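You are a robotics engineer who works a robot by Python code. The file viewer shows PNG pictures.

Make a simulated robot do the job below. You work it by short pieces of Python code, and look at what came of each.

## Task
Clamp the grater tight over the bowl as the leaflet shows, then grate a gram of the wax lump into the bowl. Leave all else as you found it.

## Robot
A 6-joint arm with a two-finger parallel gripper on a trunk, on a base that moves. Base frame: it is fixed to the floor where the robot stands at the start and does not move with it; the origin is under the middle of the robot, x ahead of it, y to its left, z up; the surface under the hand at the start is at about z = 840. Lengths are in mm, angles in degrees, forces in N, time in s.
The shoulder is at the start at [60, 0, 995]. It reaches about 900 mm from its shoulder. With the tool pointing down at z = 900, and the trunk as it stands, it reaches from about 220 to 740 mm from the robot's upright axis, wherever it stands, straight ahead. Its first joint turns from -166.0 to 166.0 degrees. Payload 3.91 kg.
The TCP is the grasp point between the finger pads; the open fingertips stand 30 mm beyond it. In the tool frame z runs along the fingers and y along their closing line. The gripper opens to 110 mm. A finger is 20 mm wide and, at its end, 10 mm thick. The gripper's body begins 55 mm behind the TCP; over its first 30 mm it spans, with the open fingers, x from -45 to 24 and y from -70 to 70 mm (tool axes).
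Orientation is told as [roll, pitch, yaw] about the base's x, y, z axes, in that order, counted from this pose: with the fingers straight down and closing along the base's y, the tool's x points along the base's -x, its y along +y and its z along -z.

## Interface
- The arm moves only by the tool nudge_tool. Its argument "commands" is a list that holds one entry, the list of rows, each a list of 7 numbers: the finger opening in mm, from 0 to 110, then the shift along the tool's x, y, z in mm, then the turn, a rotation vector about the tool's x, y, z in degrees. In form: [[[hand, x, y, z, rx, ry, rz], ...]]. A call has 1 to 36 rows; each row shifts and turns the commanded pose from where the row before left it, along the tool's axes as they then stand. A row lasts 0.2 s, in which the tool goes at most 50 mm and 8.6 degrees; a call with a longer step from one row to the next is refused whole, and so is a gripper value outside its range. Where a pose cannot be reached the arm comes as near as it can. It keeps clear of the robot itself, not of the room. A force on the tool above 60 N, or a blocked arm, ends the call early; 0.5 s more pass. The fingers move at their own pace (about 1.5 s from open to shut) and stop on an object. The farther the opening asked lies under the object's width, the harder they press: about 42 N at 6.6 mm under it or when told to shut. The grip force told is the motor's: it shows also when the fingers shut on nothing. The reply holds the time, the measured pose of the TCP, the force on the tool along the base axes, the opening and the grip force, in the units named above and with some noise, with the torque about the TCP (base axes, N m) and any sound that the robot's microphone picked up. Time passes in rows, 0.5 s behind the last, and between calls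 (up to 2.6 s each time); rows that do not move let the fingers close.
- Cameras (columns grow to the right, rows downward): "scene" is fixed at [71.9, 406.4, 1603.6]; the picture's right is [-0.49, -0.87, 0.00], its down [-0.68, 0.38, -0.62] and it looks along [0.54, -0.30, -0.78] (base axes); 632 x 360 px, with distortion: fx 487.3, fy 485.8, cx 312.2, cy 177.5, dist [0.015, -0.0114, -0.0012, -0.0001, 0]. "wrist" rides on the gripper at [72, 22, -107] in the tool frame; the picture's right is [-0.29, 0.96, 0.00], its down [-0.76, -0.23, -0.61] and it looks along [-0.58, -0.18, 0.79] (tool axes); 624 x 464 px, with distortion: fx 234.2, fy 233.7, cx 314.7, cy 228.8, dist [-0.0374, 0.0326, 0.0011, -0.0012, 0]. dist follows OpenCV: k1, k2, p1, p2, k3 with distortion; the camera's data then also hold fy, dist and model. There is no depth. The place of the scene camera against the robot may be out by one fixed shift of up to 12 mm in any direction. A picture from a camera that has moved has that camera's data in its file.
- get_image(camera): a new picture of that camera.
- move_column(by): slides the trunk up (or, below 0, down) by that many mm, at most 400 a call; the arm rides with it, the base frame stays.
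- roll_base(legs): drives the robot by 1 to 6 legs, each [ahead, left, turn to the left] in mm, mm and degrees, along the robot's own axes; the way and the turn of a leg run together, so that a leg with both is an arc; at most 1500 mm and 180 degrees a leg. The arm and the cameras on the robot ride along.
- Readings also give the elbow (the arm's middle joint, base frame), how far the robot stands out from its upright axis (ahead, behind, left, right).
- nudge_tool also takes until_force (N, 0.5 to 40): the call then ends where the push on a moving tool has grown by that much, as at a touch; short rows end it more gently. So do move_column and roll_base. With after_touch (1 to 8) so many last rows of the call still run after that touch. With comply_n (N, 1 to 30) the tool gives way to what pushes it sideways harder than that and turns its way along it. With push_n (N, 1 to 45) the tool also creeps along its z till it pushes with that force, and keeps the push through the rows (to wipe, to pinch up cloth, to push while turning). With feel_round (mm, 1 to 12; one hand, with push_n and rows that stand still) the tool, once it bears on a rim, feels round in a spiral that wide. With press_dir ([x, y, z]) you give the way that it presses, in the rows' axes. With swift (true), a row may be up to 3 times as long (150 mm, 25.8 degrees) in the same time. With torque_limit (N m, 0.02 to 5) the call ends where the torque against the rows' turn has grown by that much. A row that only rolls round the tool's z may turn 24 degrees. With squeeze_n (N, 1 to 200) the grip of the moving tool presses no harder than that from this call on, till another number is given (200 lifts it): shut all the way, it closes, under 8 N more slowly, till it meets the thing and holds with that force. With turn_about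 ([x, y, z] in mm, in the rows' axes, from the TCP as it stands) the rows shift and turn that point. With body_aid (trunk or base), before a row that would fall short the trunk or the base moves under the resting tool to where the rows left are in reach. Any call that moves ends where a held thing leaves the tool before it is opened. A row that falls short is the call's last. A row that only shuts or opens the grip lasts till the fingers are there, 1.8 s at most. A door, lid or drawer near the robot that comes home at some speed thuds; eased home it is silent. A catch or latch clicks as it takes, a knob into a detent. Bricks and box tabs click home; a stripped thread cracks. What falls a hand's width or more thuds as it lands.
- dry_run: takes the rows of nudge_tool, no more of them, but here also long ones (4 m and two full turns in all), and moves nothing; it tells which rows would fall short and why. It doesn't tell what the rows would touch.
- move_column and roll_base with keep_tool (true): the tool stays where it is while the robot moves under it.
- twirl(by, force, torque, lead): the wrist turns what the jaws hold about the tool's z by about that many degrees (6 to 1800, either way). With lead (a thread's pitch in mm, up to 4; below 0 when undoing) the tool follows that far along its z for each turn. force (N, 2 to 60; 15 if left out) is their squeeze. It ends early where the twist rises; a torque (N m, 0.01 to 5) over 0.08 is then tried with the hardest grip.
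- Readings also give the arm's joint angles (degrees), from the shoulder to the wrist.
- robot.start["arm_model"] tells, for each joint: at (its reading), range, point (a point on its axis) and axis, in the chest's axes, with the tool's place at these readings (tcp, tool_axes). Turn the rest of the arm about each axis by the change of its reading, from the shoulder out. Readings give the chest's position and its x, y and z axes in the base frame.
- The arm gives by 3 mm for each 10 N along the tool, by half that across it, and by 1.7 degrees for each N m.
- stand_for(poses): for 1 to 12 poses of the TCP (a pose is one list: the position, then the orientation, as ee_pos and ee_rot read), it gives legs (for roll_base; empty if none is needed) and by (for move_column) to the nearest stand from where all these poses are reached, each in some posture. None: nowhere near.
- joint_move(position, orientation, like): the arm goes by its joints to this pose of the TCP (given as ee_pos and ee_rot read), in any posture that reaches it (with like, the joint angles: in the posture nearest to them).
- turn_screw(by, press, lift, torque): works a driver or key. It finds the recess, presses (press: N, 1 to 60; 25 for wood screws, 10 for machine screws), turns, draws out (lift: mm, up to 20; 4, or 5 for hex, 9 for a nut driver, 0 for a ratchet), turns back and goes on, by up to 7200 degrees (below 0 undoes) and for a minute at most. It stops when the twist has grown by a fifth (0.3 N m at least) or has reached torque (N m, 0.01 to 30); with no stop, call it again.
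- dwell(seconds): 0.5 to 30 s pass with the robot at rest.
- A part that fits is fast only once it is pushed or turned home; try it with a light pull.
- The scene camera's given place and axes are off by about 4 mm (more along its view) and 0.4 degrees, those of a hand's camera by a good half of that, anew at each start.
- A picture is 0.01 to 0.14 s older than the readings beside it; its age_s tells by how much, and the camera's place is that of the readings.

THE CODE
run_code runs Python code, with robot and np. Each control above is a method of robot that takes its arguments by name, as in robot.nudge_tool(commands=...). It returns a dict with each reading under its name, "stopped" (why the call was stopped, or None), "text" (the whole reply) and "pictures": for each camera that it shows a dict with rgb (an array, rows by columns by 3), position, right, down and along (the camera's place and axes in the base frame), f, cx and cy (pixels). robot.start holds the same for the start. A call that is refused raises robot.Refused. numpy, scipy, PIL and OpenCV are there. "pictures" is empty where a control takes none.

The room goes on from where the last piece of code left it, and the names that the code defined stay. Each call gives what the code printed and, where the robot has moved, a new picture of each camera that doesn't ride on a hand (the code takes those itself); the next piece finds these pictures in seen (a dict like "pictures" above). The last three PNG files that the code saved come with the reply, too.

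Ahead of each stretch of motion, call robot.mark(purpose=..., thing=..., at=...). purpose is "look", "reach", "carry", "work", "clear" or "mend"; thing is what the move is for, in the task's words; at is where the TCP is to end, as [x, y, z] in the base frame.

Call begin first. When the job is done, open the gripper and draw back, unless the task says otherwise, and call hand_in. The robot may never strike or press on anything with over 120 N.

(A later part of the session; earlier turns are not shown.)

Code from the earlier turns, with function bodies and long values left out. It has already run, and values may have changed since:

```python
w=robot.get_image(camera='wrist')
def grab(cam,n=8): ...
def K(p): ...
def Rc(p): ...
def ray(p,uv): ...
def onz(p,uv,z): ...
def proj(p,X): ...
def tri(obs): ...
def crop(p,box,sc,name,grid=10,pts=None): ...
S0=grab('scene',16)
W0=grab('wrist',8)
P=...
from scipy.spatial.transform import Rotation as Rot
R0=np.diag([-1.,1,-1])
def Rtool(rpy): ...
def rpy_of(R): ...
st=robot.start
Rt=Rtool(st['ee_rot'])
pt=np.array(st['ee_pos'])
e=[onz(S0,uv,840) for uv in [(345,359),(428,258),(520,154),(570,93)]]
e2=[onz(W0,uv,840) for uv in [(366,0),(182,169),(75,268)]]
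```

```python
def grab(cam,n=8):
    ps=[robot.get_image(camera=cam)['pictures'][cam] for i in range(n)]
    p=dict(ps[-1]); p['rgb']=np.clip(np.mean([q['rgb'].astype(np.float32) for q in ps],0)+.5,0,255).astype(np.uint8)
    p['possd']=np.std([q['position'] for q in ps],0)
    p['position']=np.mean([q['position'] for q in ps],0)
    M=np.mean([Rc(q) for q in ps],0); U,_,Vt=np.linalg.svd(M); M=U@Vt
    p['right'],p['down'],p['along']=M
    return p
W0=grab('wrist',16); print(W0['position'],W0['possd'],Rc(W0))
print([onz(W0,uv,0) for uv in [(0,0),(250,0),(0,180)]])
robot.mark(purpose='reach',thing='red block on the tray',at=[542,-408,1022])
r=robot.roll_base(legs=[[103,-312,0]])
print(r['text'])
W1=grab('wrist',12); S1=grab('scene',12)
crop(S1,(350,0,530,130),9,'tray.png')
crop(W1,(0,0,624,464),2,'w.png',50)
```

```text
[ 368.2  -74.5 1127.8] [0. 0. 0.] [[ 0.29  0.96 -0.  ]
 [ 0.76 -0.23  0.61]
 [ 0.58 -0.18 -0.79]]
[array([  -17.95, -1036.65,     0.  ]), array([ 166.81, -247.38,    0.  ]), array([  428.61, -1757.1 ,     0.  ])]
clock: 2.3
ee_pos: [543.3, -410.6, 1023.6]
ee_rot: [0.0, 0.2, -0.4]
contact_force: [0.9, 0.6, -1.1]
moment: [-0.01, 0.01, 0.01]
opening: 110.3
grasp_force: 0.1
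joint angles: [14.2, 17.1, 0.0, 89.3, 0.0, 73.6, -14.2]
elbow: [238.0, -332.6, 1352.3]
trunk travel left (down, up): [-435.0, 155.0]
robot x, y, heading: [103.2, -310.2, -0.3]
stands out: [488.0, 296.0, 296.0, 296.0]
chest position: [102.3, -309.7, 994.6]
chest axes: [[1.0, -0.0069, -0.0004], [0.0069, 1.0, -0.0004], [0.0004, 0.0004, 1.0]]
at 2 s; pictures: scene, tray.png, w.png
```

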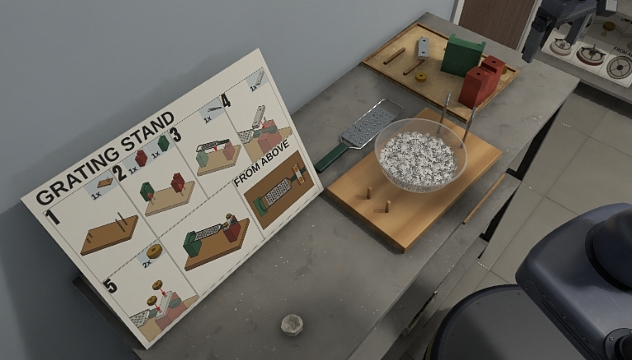

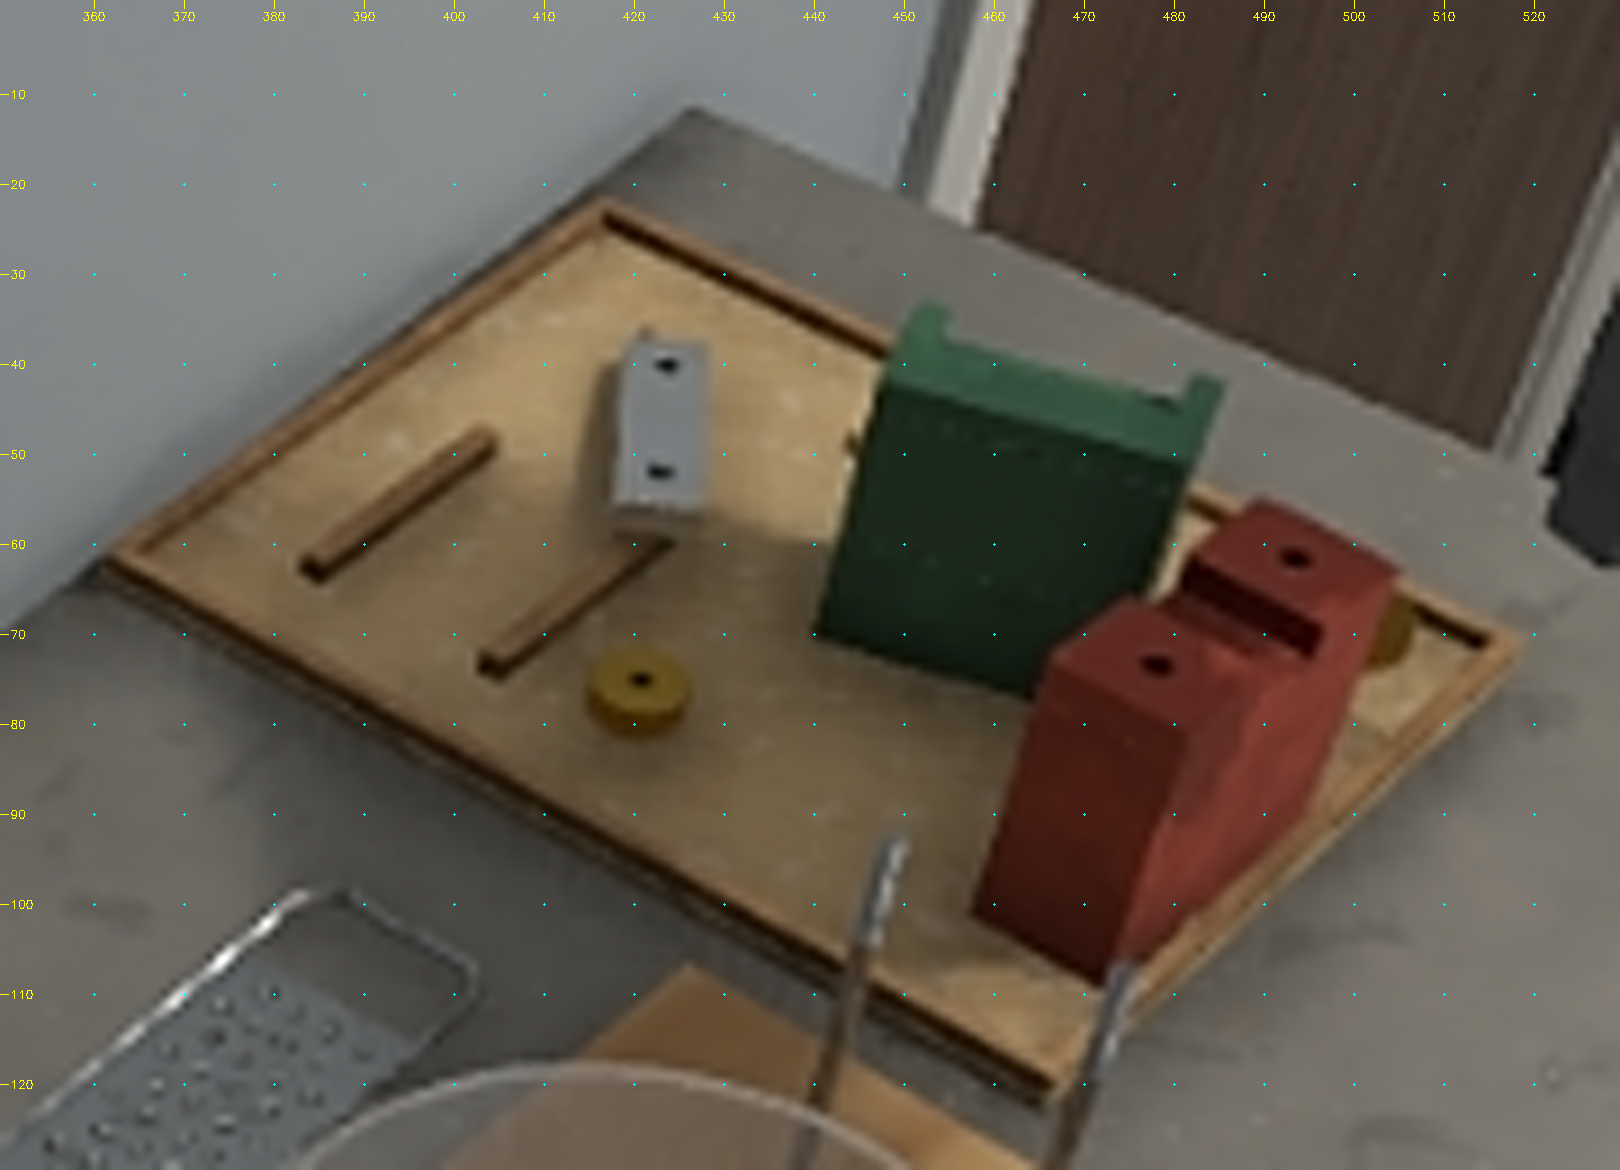

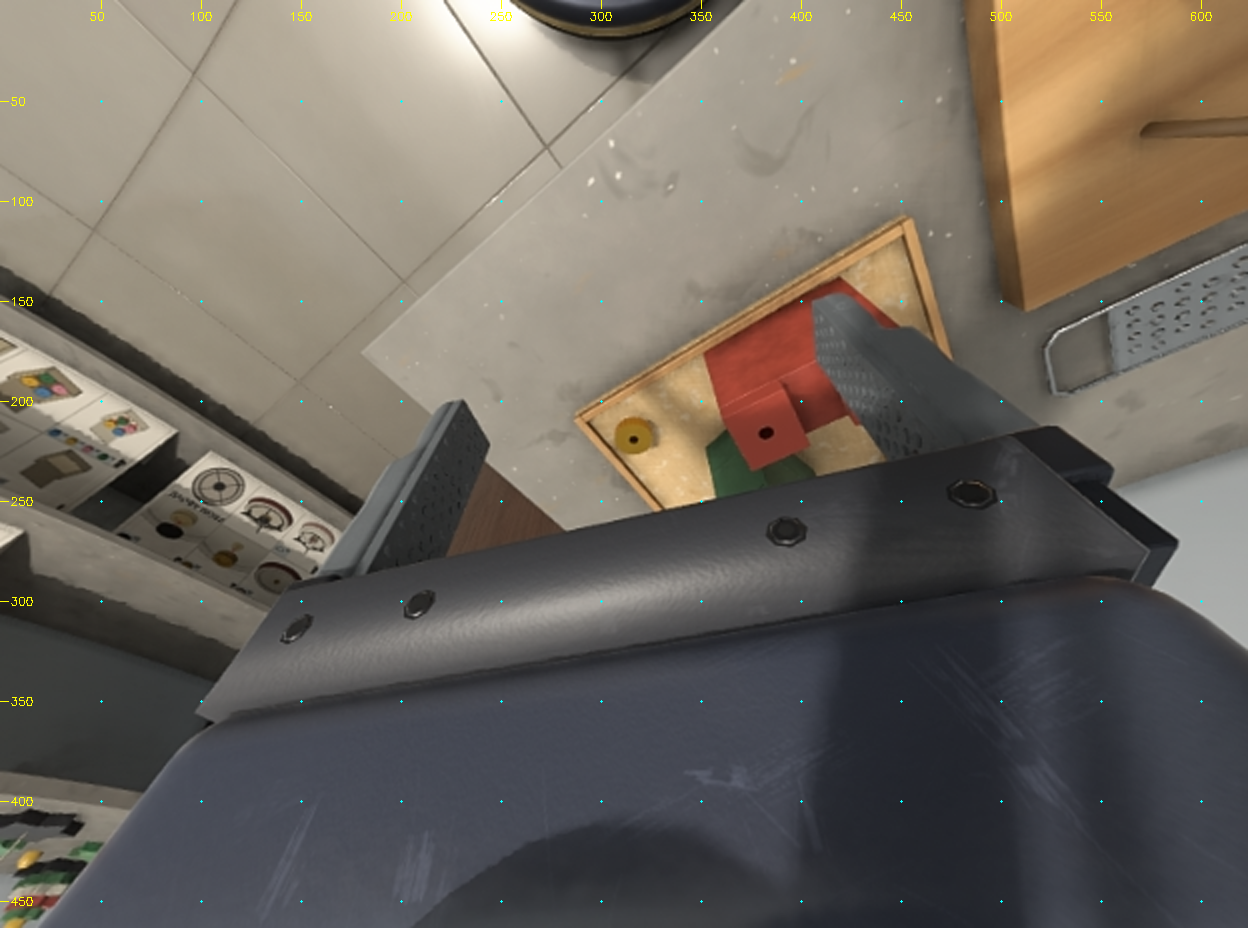

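```python
np.set_printoptions(precision=4)
print(W1['position'],Rc(W1)); print(W0['position'],Rc(W0))
Rt=Rtool(r['ee_rot']); pt=np.array(r['ee_pos'])
print('cam in tool',Rt.T@(W1['position']-pt),(Rc(W1)@Rt))
Rt=Rtool(st['ee_rot']); pt=np.array(st['ee_pos'])
print('cam in tool',Rt.T@(W0['position']-pt),(Rc(W0)@Rt))
np.set_printoptions(precision=2)
a=robot.get_image(camera='wrist')['pictures']['wrist']['rgb'].astype(float); b=robot.get_image(camera='wrist')['pictures']['wrist']['rgb'].astype(float); print((a-b).std())
crop(W1,(280,100,480,260),7,'a.png')
crop(W1,(470,30,624,210),7,'b.png')
```

```text
[ 471.8 -387.7 1128.4] [[ 0.2971  0.9548 -0.    ]
 [ 0.7582 -0.2359  0.6078]
 [ 0.5804 -0.1806 -0.7941]]
[ 368.2  -74.5 1127.8] [[ 0.2906  0.9568 -0.0001]
 [ 0.7605 -0.2309  0.607 ]
 [ 0.5807 -0.1765 -0.7947]]
cam in tool [  72.0235   22.4003 -104.5492] [[-0.2905  0.9569 -0.001 ]
 [-0.7577 -0.2306 -0.6105]
 [-0.5844 -0.1766  0.792 ]]
cam in tool [  71.0147   21.5146 -106.2618] [[-0.2906  0.9568 -0.001 ]
 [-0.7615 -0.232  -0.6052]
 [-0.5793 -0.1751  0.7961]]
3.1072829694828643
at 2 s; pictures: a.png, b.png
```

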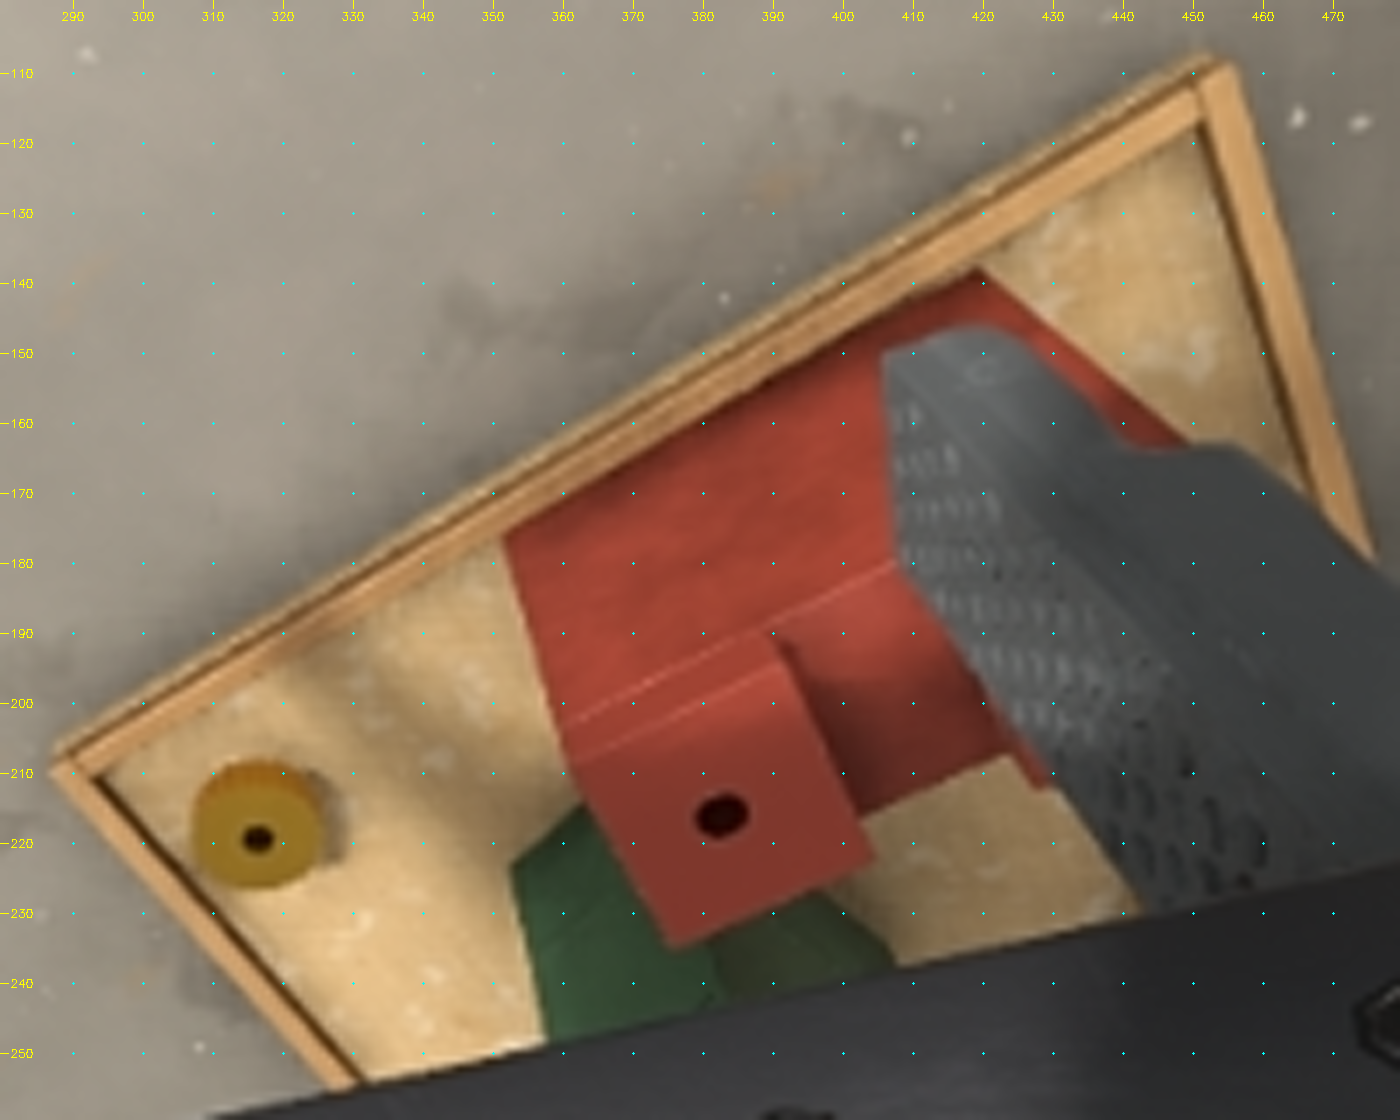

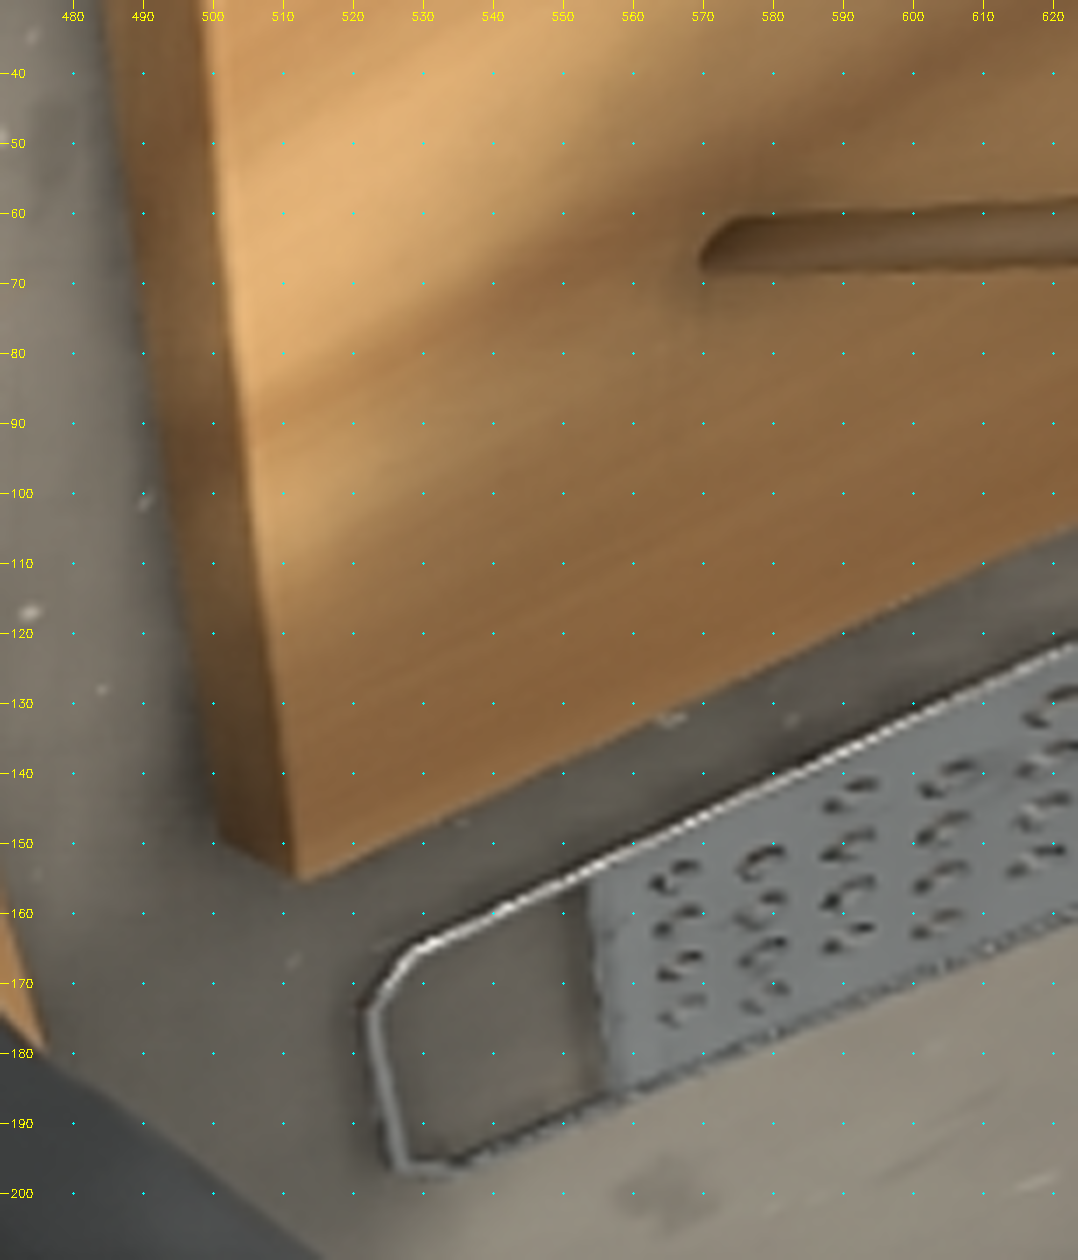

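```python
crop(W1,(170,10,420,200),6,'a.png')
crop(S1,(430,70,590,170),10,'b.png')
crop(W0,(260,90,460,270),7,'c.png')
```

```text
at 2 s; pictures: a.png, b.png, c.png
```

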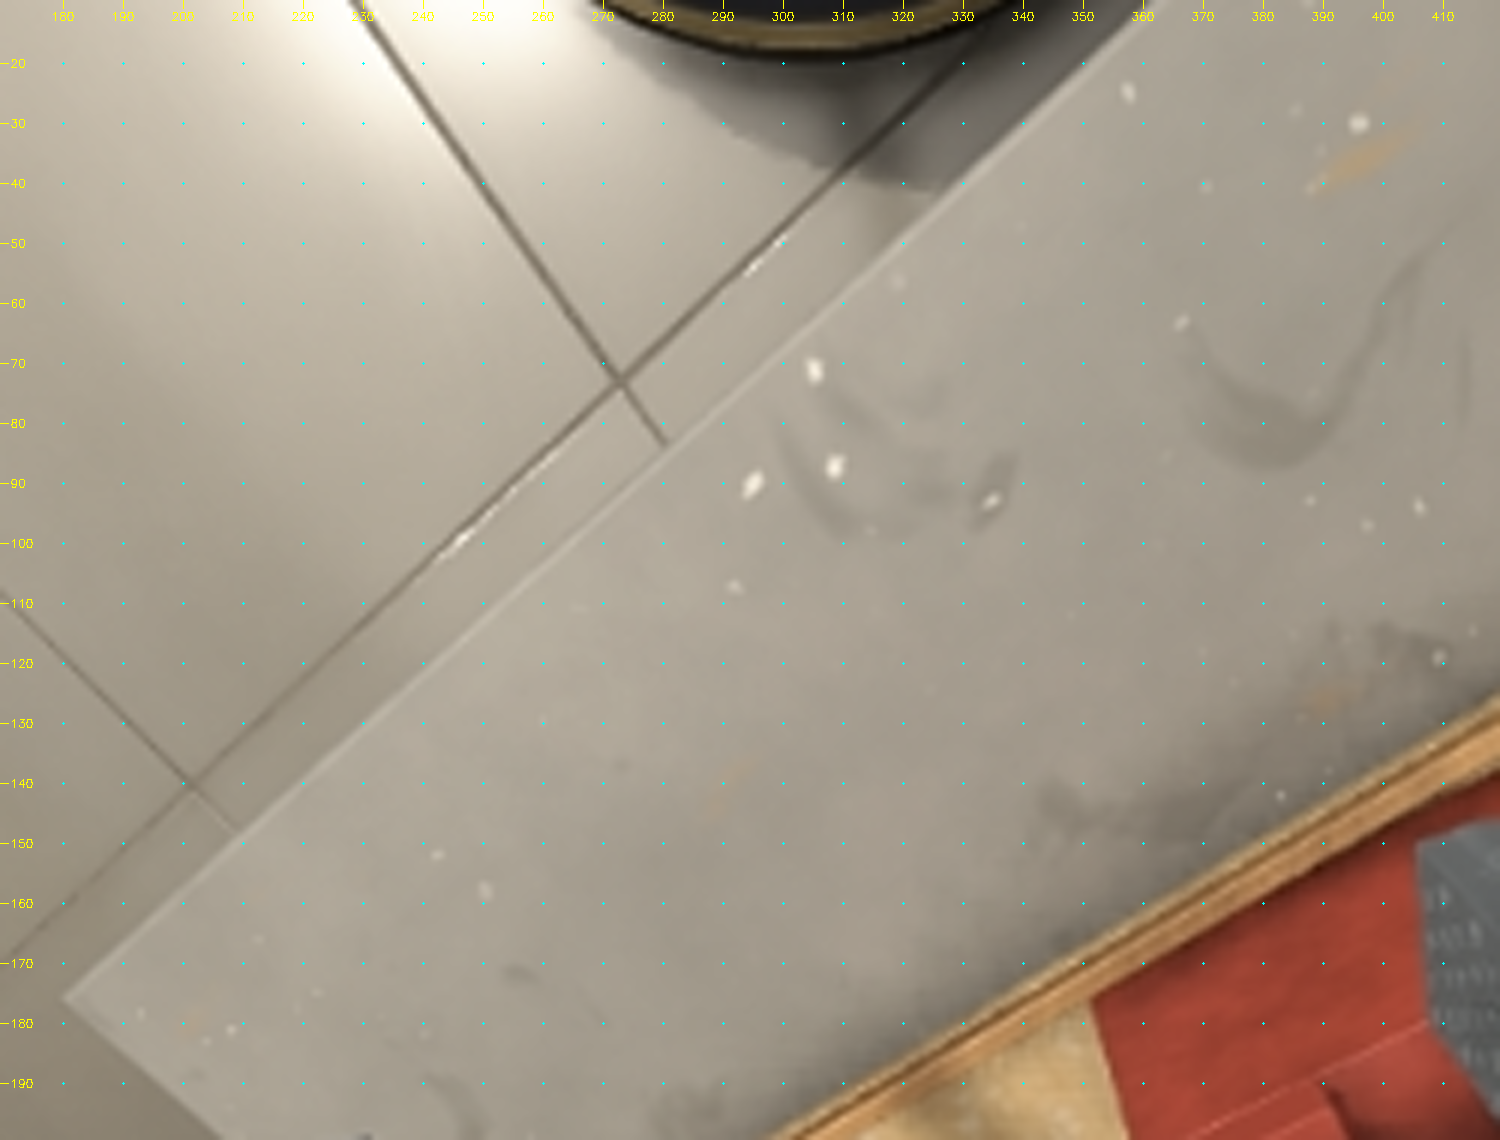

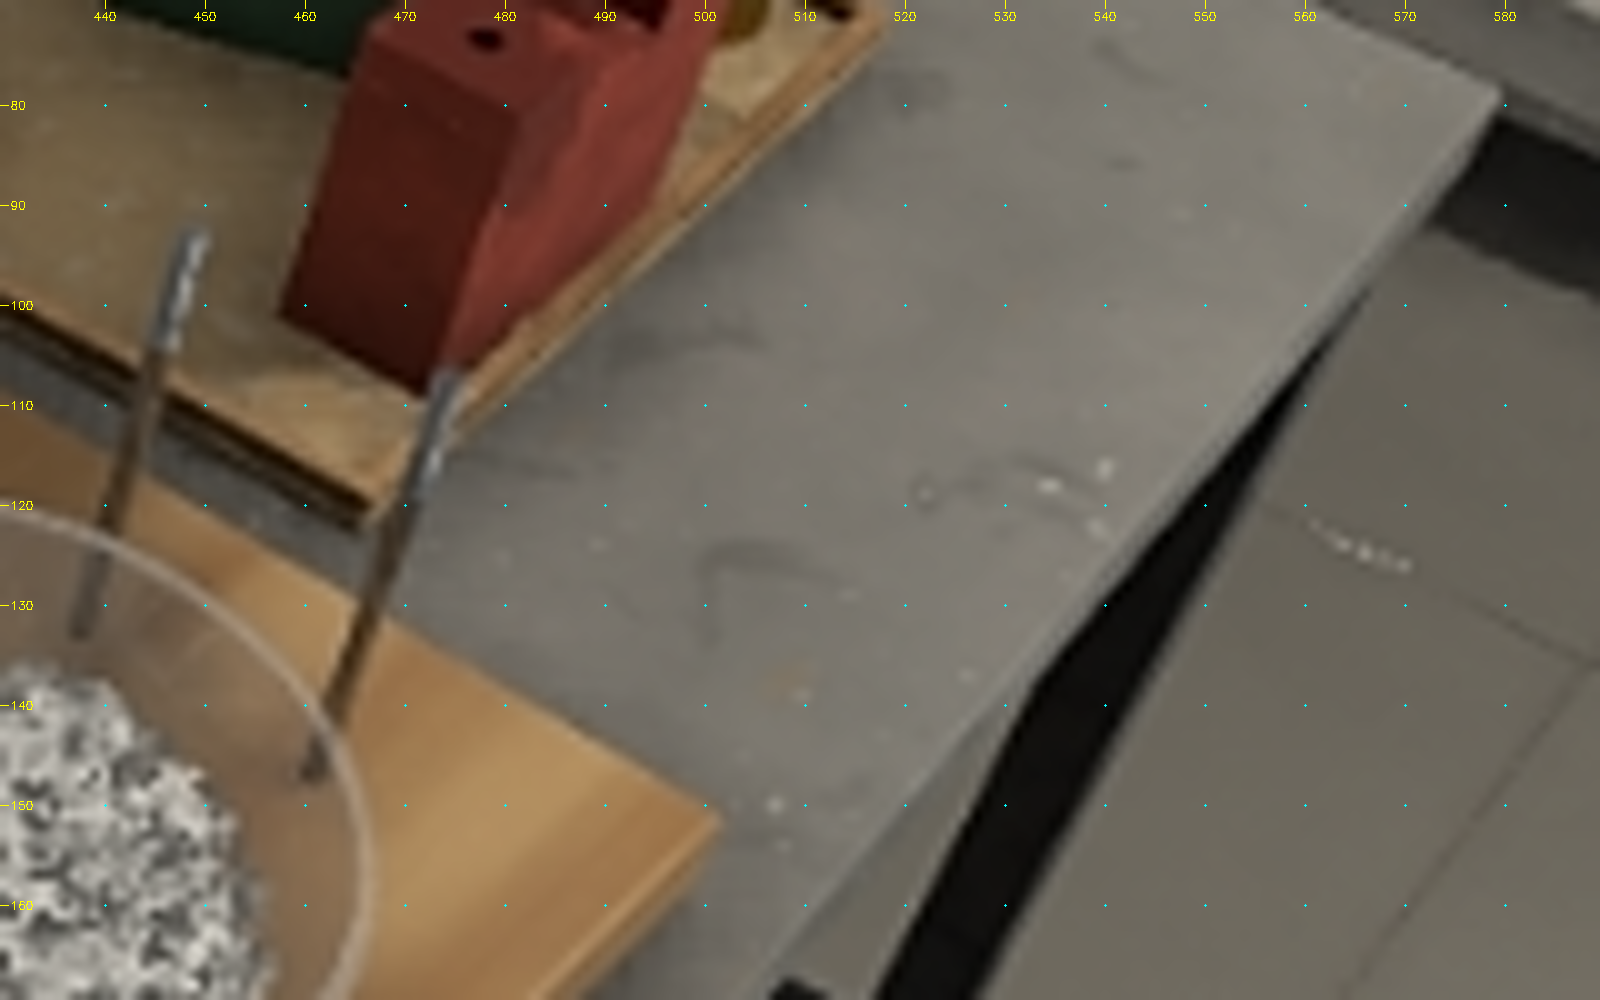

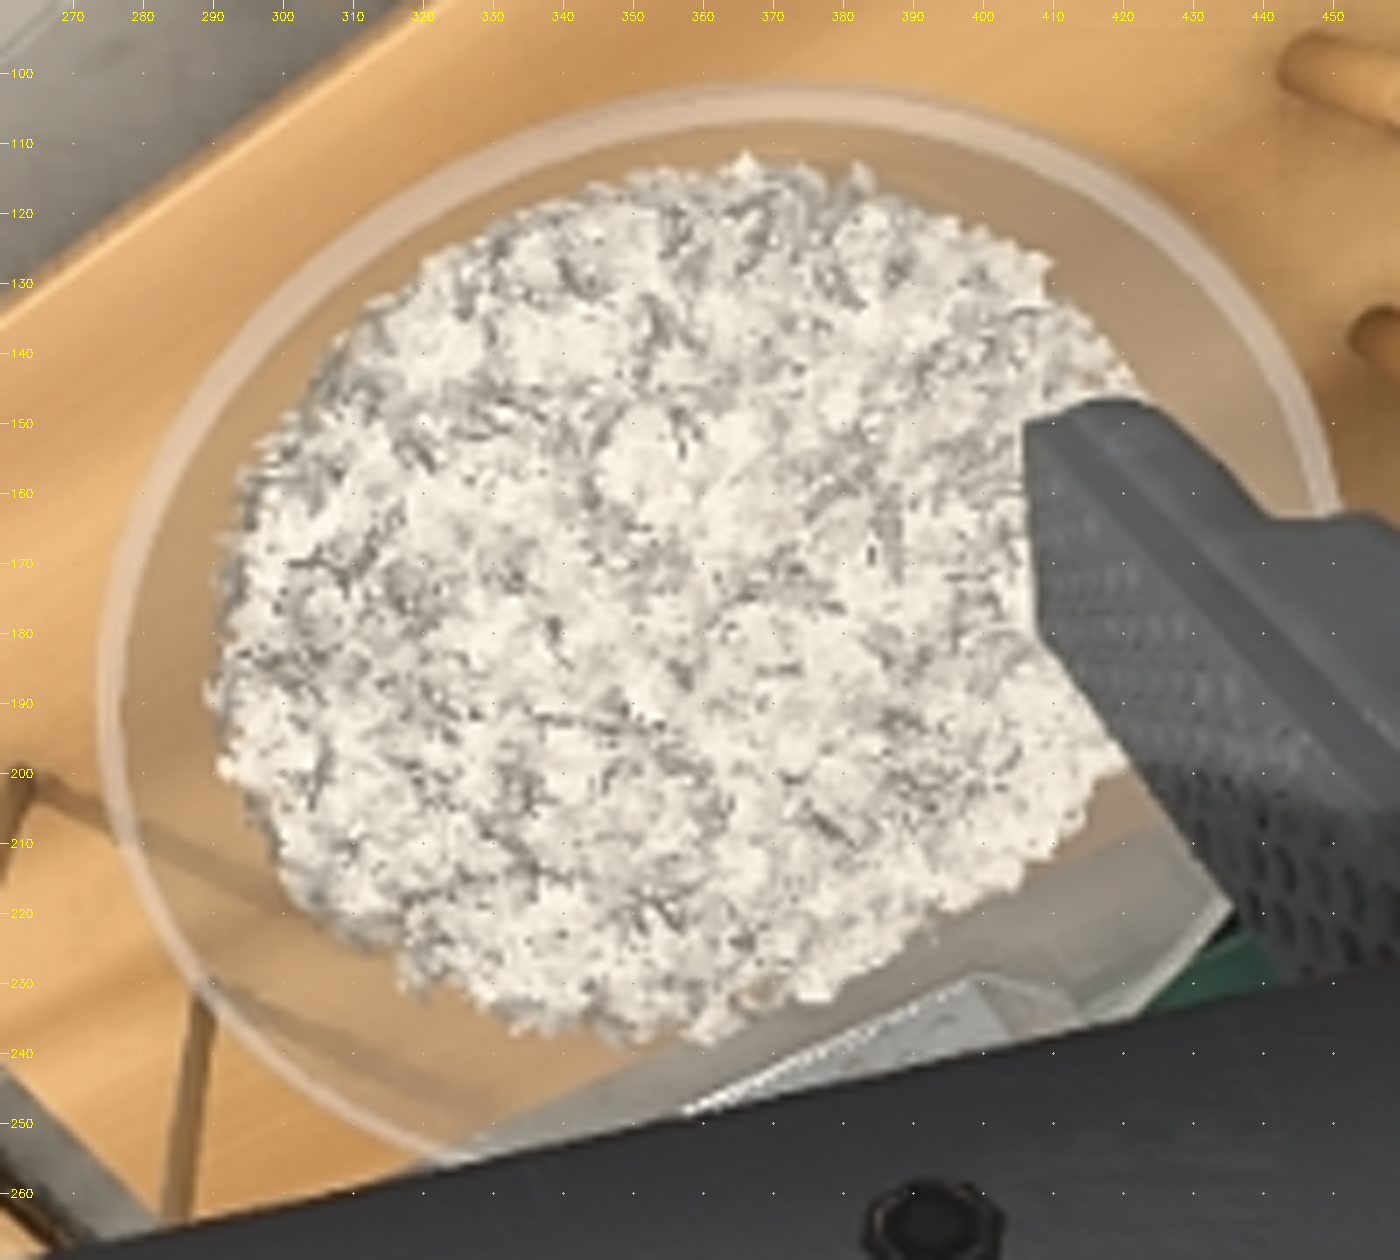

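```python
from scipy.optimize import least_squares
from scipy import ndimage as ndi
# nominal mount
CP=np.array([71.8,21.8,-106.5])
rr=np.array([-0.2906,0.9568,0]); rr/=np.linalg.norm(rr)
al=np.array([-0.5807,-0.1765,0.7947]); al-=rr*(al@rr); al/=np.linalg.norm(al)
CR=np.array([rr,np.cross(al,rr),al])
def toolpose(p):
    Rt=Rc(p).T@CR; return np.array(p['position'])-Rt@CP, Rt
CAL={'w':np.zeros(6),'s':np.zeros(6)}
def cal(p,d=None):
    wrist=p['f']<300
    if d is None: d=CAL['w' if wrist else 's']
    q=dict(p)
    if wrist:
        t,Rt=toolpose(p); q['position']=t+Rt@(CP+d[:3]); M=(Rt@Rot.from_rotvec(np.radians(d[3:])).as_matrix()@CR.T).T
    else:
        q['position']=np.array(p['position'])+d[:3]; M=(Rot.from_rotvec(np.radians(d[3:])).as_matrix()@Rc(p).T).T
    q['right'],q['down'],q['along']=M; return q
def proj(p,X):
    X=np.atleast_2d(np.array(X,float)); c=(X-np.array(p['position']))@Rc(p).T
    x=c[:,0]/c[:,2]; y=c[:,1]/c[:,2]; k1,k2,p1,p2,k3=p['dist']; r2=x*x+y*y; f=1+k1*r2+k2*r2*r2
    return np.c_[(x*f+2*p1*x*y+p2*(r2+2*x*x))*p['f']+p['cx'],(y*f+p1*(r2+2*y*y)+2*p2*x*y)*p['fy']+p['cy']]
def specks(p,thr=7):
    im=p['rgb'].astype(float); g=im.mean(2); bg=ndi.median_filter(g,11); d=g-bg
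    ds=ndi.gaussian_filter(d,0.8); mx=(ds==ndi.maximum_filter(ds,9))&(ds>thr)
    out=[]
    for y,x in zip(*np.nonzero(mx)):
        if y<7 or x<7 or y>g.shape[0]-8 or x>g.shape[1]-8: continue
        w=im[y-6:y+7,x-6:x+7]; ring=np.r_[w[0],w[-1],w[:,0],w[:,-1]]; m=ring.mean(0)
        if ring.mean(1).std()>7 or m[0]-m[2]>32 or m[0]-m[2]<3 or m.mean()<55: continue
        ww=np.clip(d[y-4:y+5,x-4:x+5]-0.25*d[y,x],0,None); cy,cx=ndi.center_of_mass(ww)
        out.append((x-4+cx,y-4+cy))
    return out
V={'S':S1,'W0':W0,'W1':W1}
OBS={'cNR':{'S':(501.5,151.3),'W0':(197.8,180.5)},'cFL':{'S':(326.5,188.3),'W0':(502.5,171)},'cFR':{'S':(426,106.8),'W1':(512.3,155.3)},
'rodNb':{'S':(460.8,146.7),'W0':(262.7,201.5)},'rodFb':{'S':(437.5,132.5),'W0':(289,231.5),'W1':(574.5,64.5)},'rodNt':{'S':(474.7,107.2),'W0':(241,262)},
'pegNb':{'S':(386.3,211),'W0':(446.8,98.8)},'pegFb':{'S':(368,197.3),'W0':(456.8,137.5)},'pegNt':{'S':(388.4,201.3),'W0':(461,103.3)},'pegFt':{'S':(369.8,187.7),'W0':(470,145)},
'tblR':{'S':(579.7,78.7),'W1':(180,175.7)},'trayNR':{'S':(519.5,70.7),'W1':(286.3,209.7)},'trayNL':{'S':(466.7,120.2),'W1':(455.3,108)},
'redhole':{'S':(493.5,61.5),'W1':(382.7,216)},'redc':{'S':(489.5,54.7),'W1':(375.5,235.3)},'redc2':{'S':(505.3,62.8),'W1':(361.3,208.8)}}
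SP={}
def add_specks(tol=5,zt=840):
    for k in [k for k in OBS if k.startswith('sp')]: del OBS[k]
    cl=[]
    for n,p in V.items():
        if n not in SP: SP[n]=specks(p,5 if p['f']>300 else 7)
        q=cal(p)
        for uv in SP[n]:
            X=onz(q,uv,zt); dd=X[0]*.944+X[1]*.33
            if ray(q,uv)[2]>-0.3 or not(325<dd<750) or not(-570<X[1]<500): continue
            best=min(cl,key=lambda c:np.linalg.norm(c[0]-X)) if cl else None
            if best is not None and np.linalg.norm(best[0]-X)<tol and n not in best[1]: best[1][n]=uv
            else: cl.append((X,{n:uv}))
    i=0
    for X,o in cl:
        if len(o)>1: OBS['sp%d'%i]=o; i+=1
    return i
FING=[((1,-1),(231,199)),((-1,-1),(244.5,221.5)),((1,1),(405.5,150)),((-1,1),(408,180))]
def BA(verbose=True,fw=1.0):
    names=[k for k in OBS if len(OBS[k])>1]; vn=list(V)
    X0=[tri([(cal(V[v]),uv) for v,uv in OBS[k].items()])[0] for k in names]
    idx={v:[i for i,k in enumerate(names) if v in OBS[k]] for v in vn}
    uvs={v:np.array([OBS[names[i]][v] for i in idx[v]]) for v in vn}
    sp=[i for i,k in enumerate(names) if k.startswith('sp')]
    nv=len(vn); o=16+6*nv
    def res(x,det=False):
        X=x[o:].reshape(-1,3); out=[]; D={}
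        for j,v in enumerate(vn):
            e=x[16+6*j:22+6*j]
            q=cal(V[v],(x[:6] if V[v]['f']<300 else x[6:12])+e)
            out.append(e/np.array([.2,.2,.2,.03,.03,.03])/(np.array([5,5,2,2,2,5]) if v=='W0' else 1))
            if idx[v]: D[v]=(proj(q,X[idx[v]])-uvs[v]); out.append(D[v].ravel()/0.35)
        out+= [x[:6]/np.array([2.5,2.5,2.5,.25,.25,.25]),x[6:12]/np.array([8,8,8,.4,.4,.4]),(X[sp,2]-x[12])/0.2,[(x[12]-840)/5]]
        t,Rt=toolpose(W0); q=cal(W0,x[:6])
        F=np.array([t+Rt@np.array([a*(10+x[13]),b*(55.15+x[14]),30+x[15]]) for (a,b),_ in FING])
        fr=proj(q,F)-np.array([u for _,u in FING]); out+=[fr.ravel()/0.5*fw,x[13:16]/np.array([.5,2,1])]
        if det: return D,fr
        return np.concatenate(out)
    x0=np.r_[CAL['w'],CAL['s'],840,0,0,0,np.zeros(6*nv),np.ravel(X0)]
    s=least_squares(res,x0,loss='soft_l1',f_scale=1.5,max_nfev=30)
    x=s.x; CAL['w']=x[:6].copy(); CAL['s']=x[6:12].copy()
    sd=np.sqrt(np.diag(np.linalg.inv(s.jac.T@s.jac)))
    D,fr=res(x,True); PT=dict(zip(names,x[o:].reshape(-1,3)))
    if verbose:
        print('w',x[:6],sd[:6],'\ns',x[6:12],'table',x[12],'fing',x[13:16],fr.ravel())
        for j,v in enumerate(vn):
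            if v in D: print(v,len(D[v]),'rms %.2f'%np.sqrt((D[v]**2).mean()),x[16+6*j:22+6*j])
        for i,k in enumerate(names):
            if not k.startswith('sp'): print(k,PT[k],sd[o+3*i:o+3*i+3],'max res %.1f'%max(np.abs(D[v][idx[v].index(i)]).max() for v in OBS[k]))
    return PT
PT=BA(False); print(add_specks()); PT=BA()
def fitcircle(obs,x0):
    def res(x):
        return np.concatenate([[np.linalg.norm(onz(cal(p),uv,x[2])[:2]-x[:2])-x[3] for uv in L] for p,L in obs])
    s=least_squares(res,x0); return s.x,np.abs(s.fun).max()
print('bowl',fitcircle([(W0,[(273.3,190),(372,102),(450.5,161),(300,129.7),(420,115.5),(290,233.7),(322,256)]),(S1,[(374,148),(467,157),(415,117.3),(425,187),(450,130),(390,175.5)])],[495,-70,930,85]))
```

```text
7
w [-2.77 -2.21  0.29  0.13  0.04 -0.1 ] [1.17 0.54 1.92 0.13 0.22 0.13] 
s [-8.88  4.7   0.85 -0.3  -0.31 -0.08] table 841.1893129615216 fing [-0.1   1.98  0.01] [-0.03 -0.19  0.06  0.27  0.17  0.13 -0.25 -0.16]
S 21 rms 0.15 [-0.  0.  0. -0. -0. -0.]
W0 16 rms 0.09 [-0.52 -0.14 -0.1   0.01 -0.01 -0.04]
W1 11 rms 0.06 [ 0.02  0.    0.03 -0.    0.   -0.  ]
cNR [ 450.37 -250.72  865.69] [1.85 2.82 4.48] max res 0.0
cFL [544.72 106.2  863.66] [1.81 1.78 2.37] max res 0.2
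cFR [ 632.3  -200.43  863.62] [1.47 1.04 2.28] max res 0.1
rodNb [ 500.37 -186.44  866.63] [2.03 1.65 3.67] max res 0.0
rodFb [ 555.98 -171.04  866.56] [1.31 0.91 2.15] max res 0.3
rodNt [ 502.1  -188.53  973.23] [3.32 2.92 4.23] max res 0.2
pegNb [443.99  37.95 865.68] [1.55 1.5  2.45] max res 0.3
pegFb [486.5   49.93 865.88] [1.62 1.54 2.41] max res 0.2
pegNt [443.41  37.37 895.23] [1.5  1.48 2.34] max res 0.1
pegFt [485.56  49.12 894.67] [1.59 1.53 2.34] max res 0.3
tblR [ 546.83 -599.75  840.99] [1.66 2.62 3.81] max res 0.2
trayNR [ 630.63 -480.11  854.63] [1.87 1.18 3.03] max res 0.2
trayNL [ 563.9  -260.69  852.56] [1.33 0.84 2.31] max res 0.2
redhole [ 624.04 -363.58  929.87] [1.49 0.58 2.31] max res 0.1
redc [ 648.36 -374.29  928.63] [1.62 0.61 2.36] max res 0.1
redc2 [ 608.7  -383.09  929.99] [1.47 0.56 2.35] max res 0.2
bowl (array([496.8 , -67.26, 923.61,  86.79]), np.float64(1.9776068635353141))
at 2 s; pictures: none, as the robot has not moved
```

```python
from scipy.spatial.transform import Slerp
LOG=[]
def now():
    return toolpose(robot.get_image(camera='wrist')['pictures']['wrist'])
def Ry(yaw): return Rtool([0,0,yaw])
def plan(wps,hand,v=38,w=7.5,blend=30,start=None,ease=True):
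    # wps: list of (pos, yaw or R); rounded corners, eased speed
    p0,Q0=start if start is not None else now()
    ps=[p0]+[np.array(a,float) for a,_ in wps]; Qs=[Q0]+[Ry(b) if np.isscalar(b) else b for _,b in wps]
    seg=[max(np.linalg.norm(ps[i+1]-ps[i])/v,np.degrees(Rot.from_matrix(Qs[i].T@Qs[i+1]).magnitude())/w,1e-3) for i in range(len(wps))]
    T=np.r_[0,np.cumsum(seg)]; sl=Slerp(T,Rot.from_matrix(np.array(Qs))); ps=np.array(ps)
    lin=lambda t: np.array([np.interp(t,T,ps[:,k]) for k in range(3)])
    def pos(t):
        for i in range(1,len(T)-1):
            a=seg[i-1]*min(.45,blend/max(np.linalg.norm(ps[i]-ps[i-1]),1e-6)); b=seg[i]*min(.45,blend/max(np.linalg.norm(ps[i+1]-ps[i]),1e-6))
            if T[i]-a<t<T[i]+b:
                s=(t-T[i]+a)/a*.5 if t<T[i] else .5+.5*(t-T[i])/b
                return (1-s)**2*lin(T[i]-a)+2*s*(1-s)*ps[i]+s*s*lin(T[i]+b)
        return lin(t)
    n=1
    while True:
        wt=np.array([min(1,(i+1)/2.5,(n-i)/2.5) if ease else 1 for i in range(n)])
        if wt.sum()>=T[-1]: break
        n+=1
    ts=np.minimum(np.cumsum(wt)/wt.sum()*T[-1],T[-1]); rows=[]; p,Q=p0,Q0
    for i,t in enumerate(ts):
        pn,Qn=pos(t),sl(t).as_matrix()
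        h=hand((i+1)/n) if callable(hand) else hand
        rows.append([float(h)]+[float(x) for x in Q.T@(pn-p)]+[float(x) for x in np.degrees(Rot.from_matrix(Q.T@Qn).as_rotvec())]); p,Q=pn,Qn
    return rows
def rep(r,full=False):
    p,Q=now(); LOG.append((p,Q,r['ee_pos'],r['ee_rot']))
    if full: print(r['text'])
    extra={k:v for k,v in r.items() if k not in ('stopped','text','clock','ee_pos','ee_rot','contact_force','moment','opening','grasp_force','joint angles','elbow','trunk travel left (down, up)','robot x, y, heading','stands out','chest position','chest axes','pictures')}
    print('t',r['clock'],'pose',p,rpy_of(Q),'F',r['contact_force'],'M',r['moment'],'open',r['opening'],'grip',r['grasp_force'],'stop',r['stopped'],'J',r['joint angles'],extra)
    return r
def run(rows,**kw): return rep(robot.nudge_tool(commands=[rows],**kw))
def go(wps,hand,v=38,w=7.5,blend=30,**kw): return run(plan(wps,hand,v,w,blend),**kw)
robot.mark(purpose='reach',thing='red block',at=[617.7,-335.3,930])
r=go([([617.7,-335.3,985],12.5)],110)
W2=grab('wrist'); crop(W2,(0,0,624,464),2,'w.png',50); crop(W2,(230,90,430,260),7,'a.png')
```

```text
t 4.2 pose [ 615.81 -332.55  987.21] [ 0.25 -0.   12.45] F [-1.1, 0.4, 1.4] M [0.01, 0.01, -0.03] open 110.3 grip 0.1 stop None J [2.6, 28.2, 0.0, 80.8, 0.3, 71.1, -15.4] {"joints allow a turn about the tool's z of": [180.0, -150.0]}
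at 4 s; pictures: scene, w.png, a.png
```

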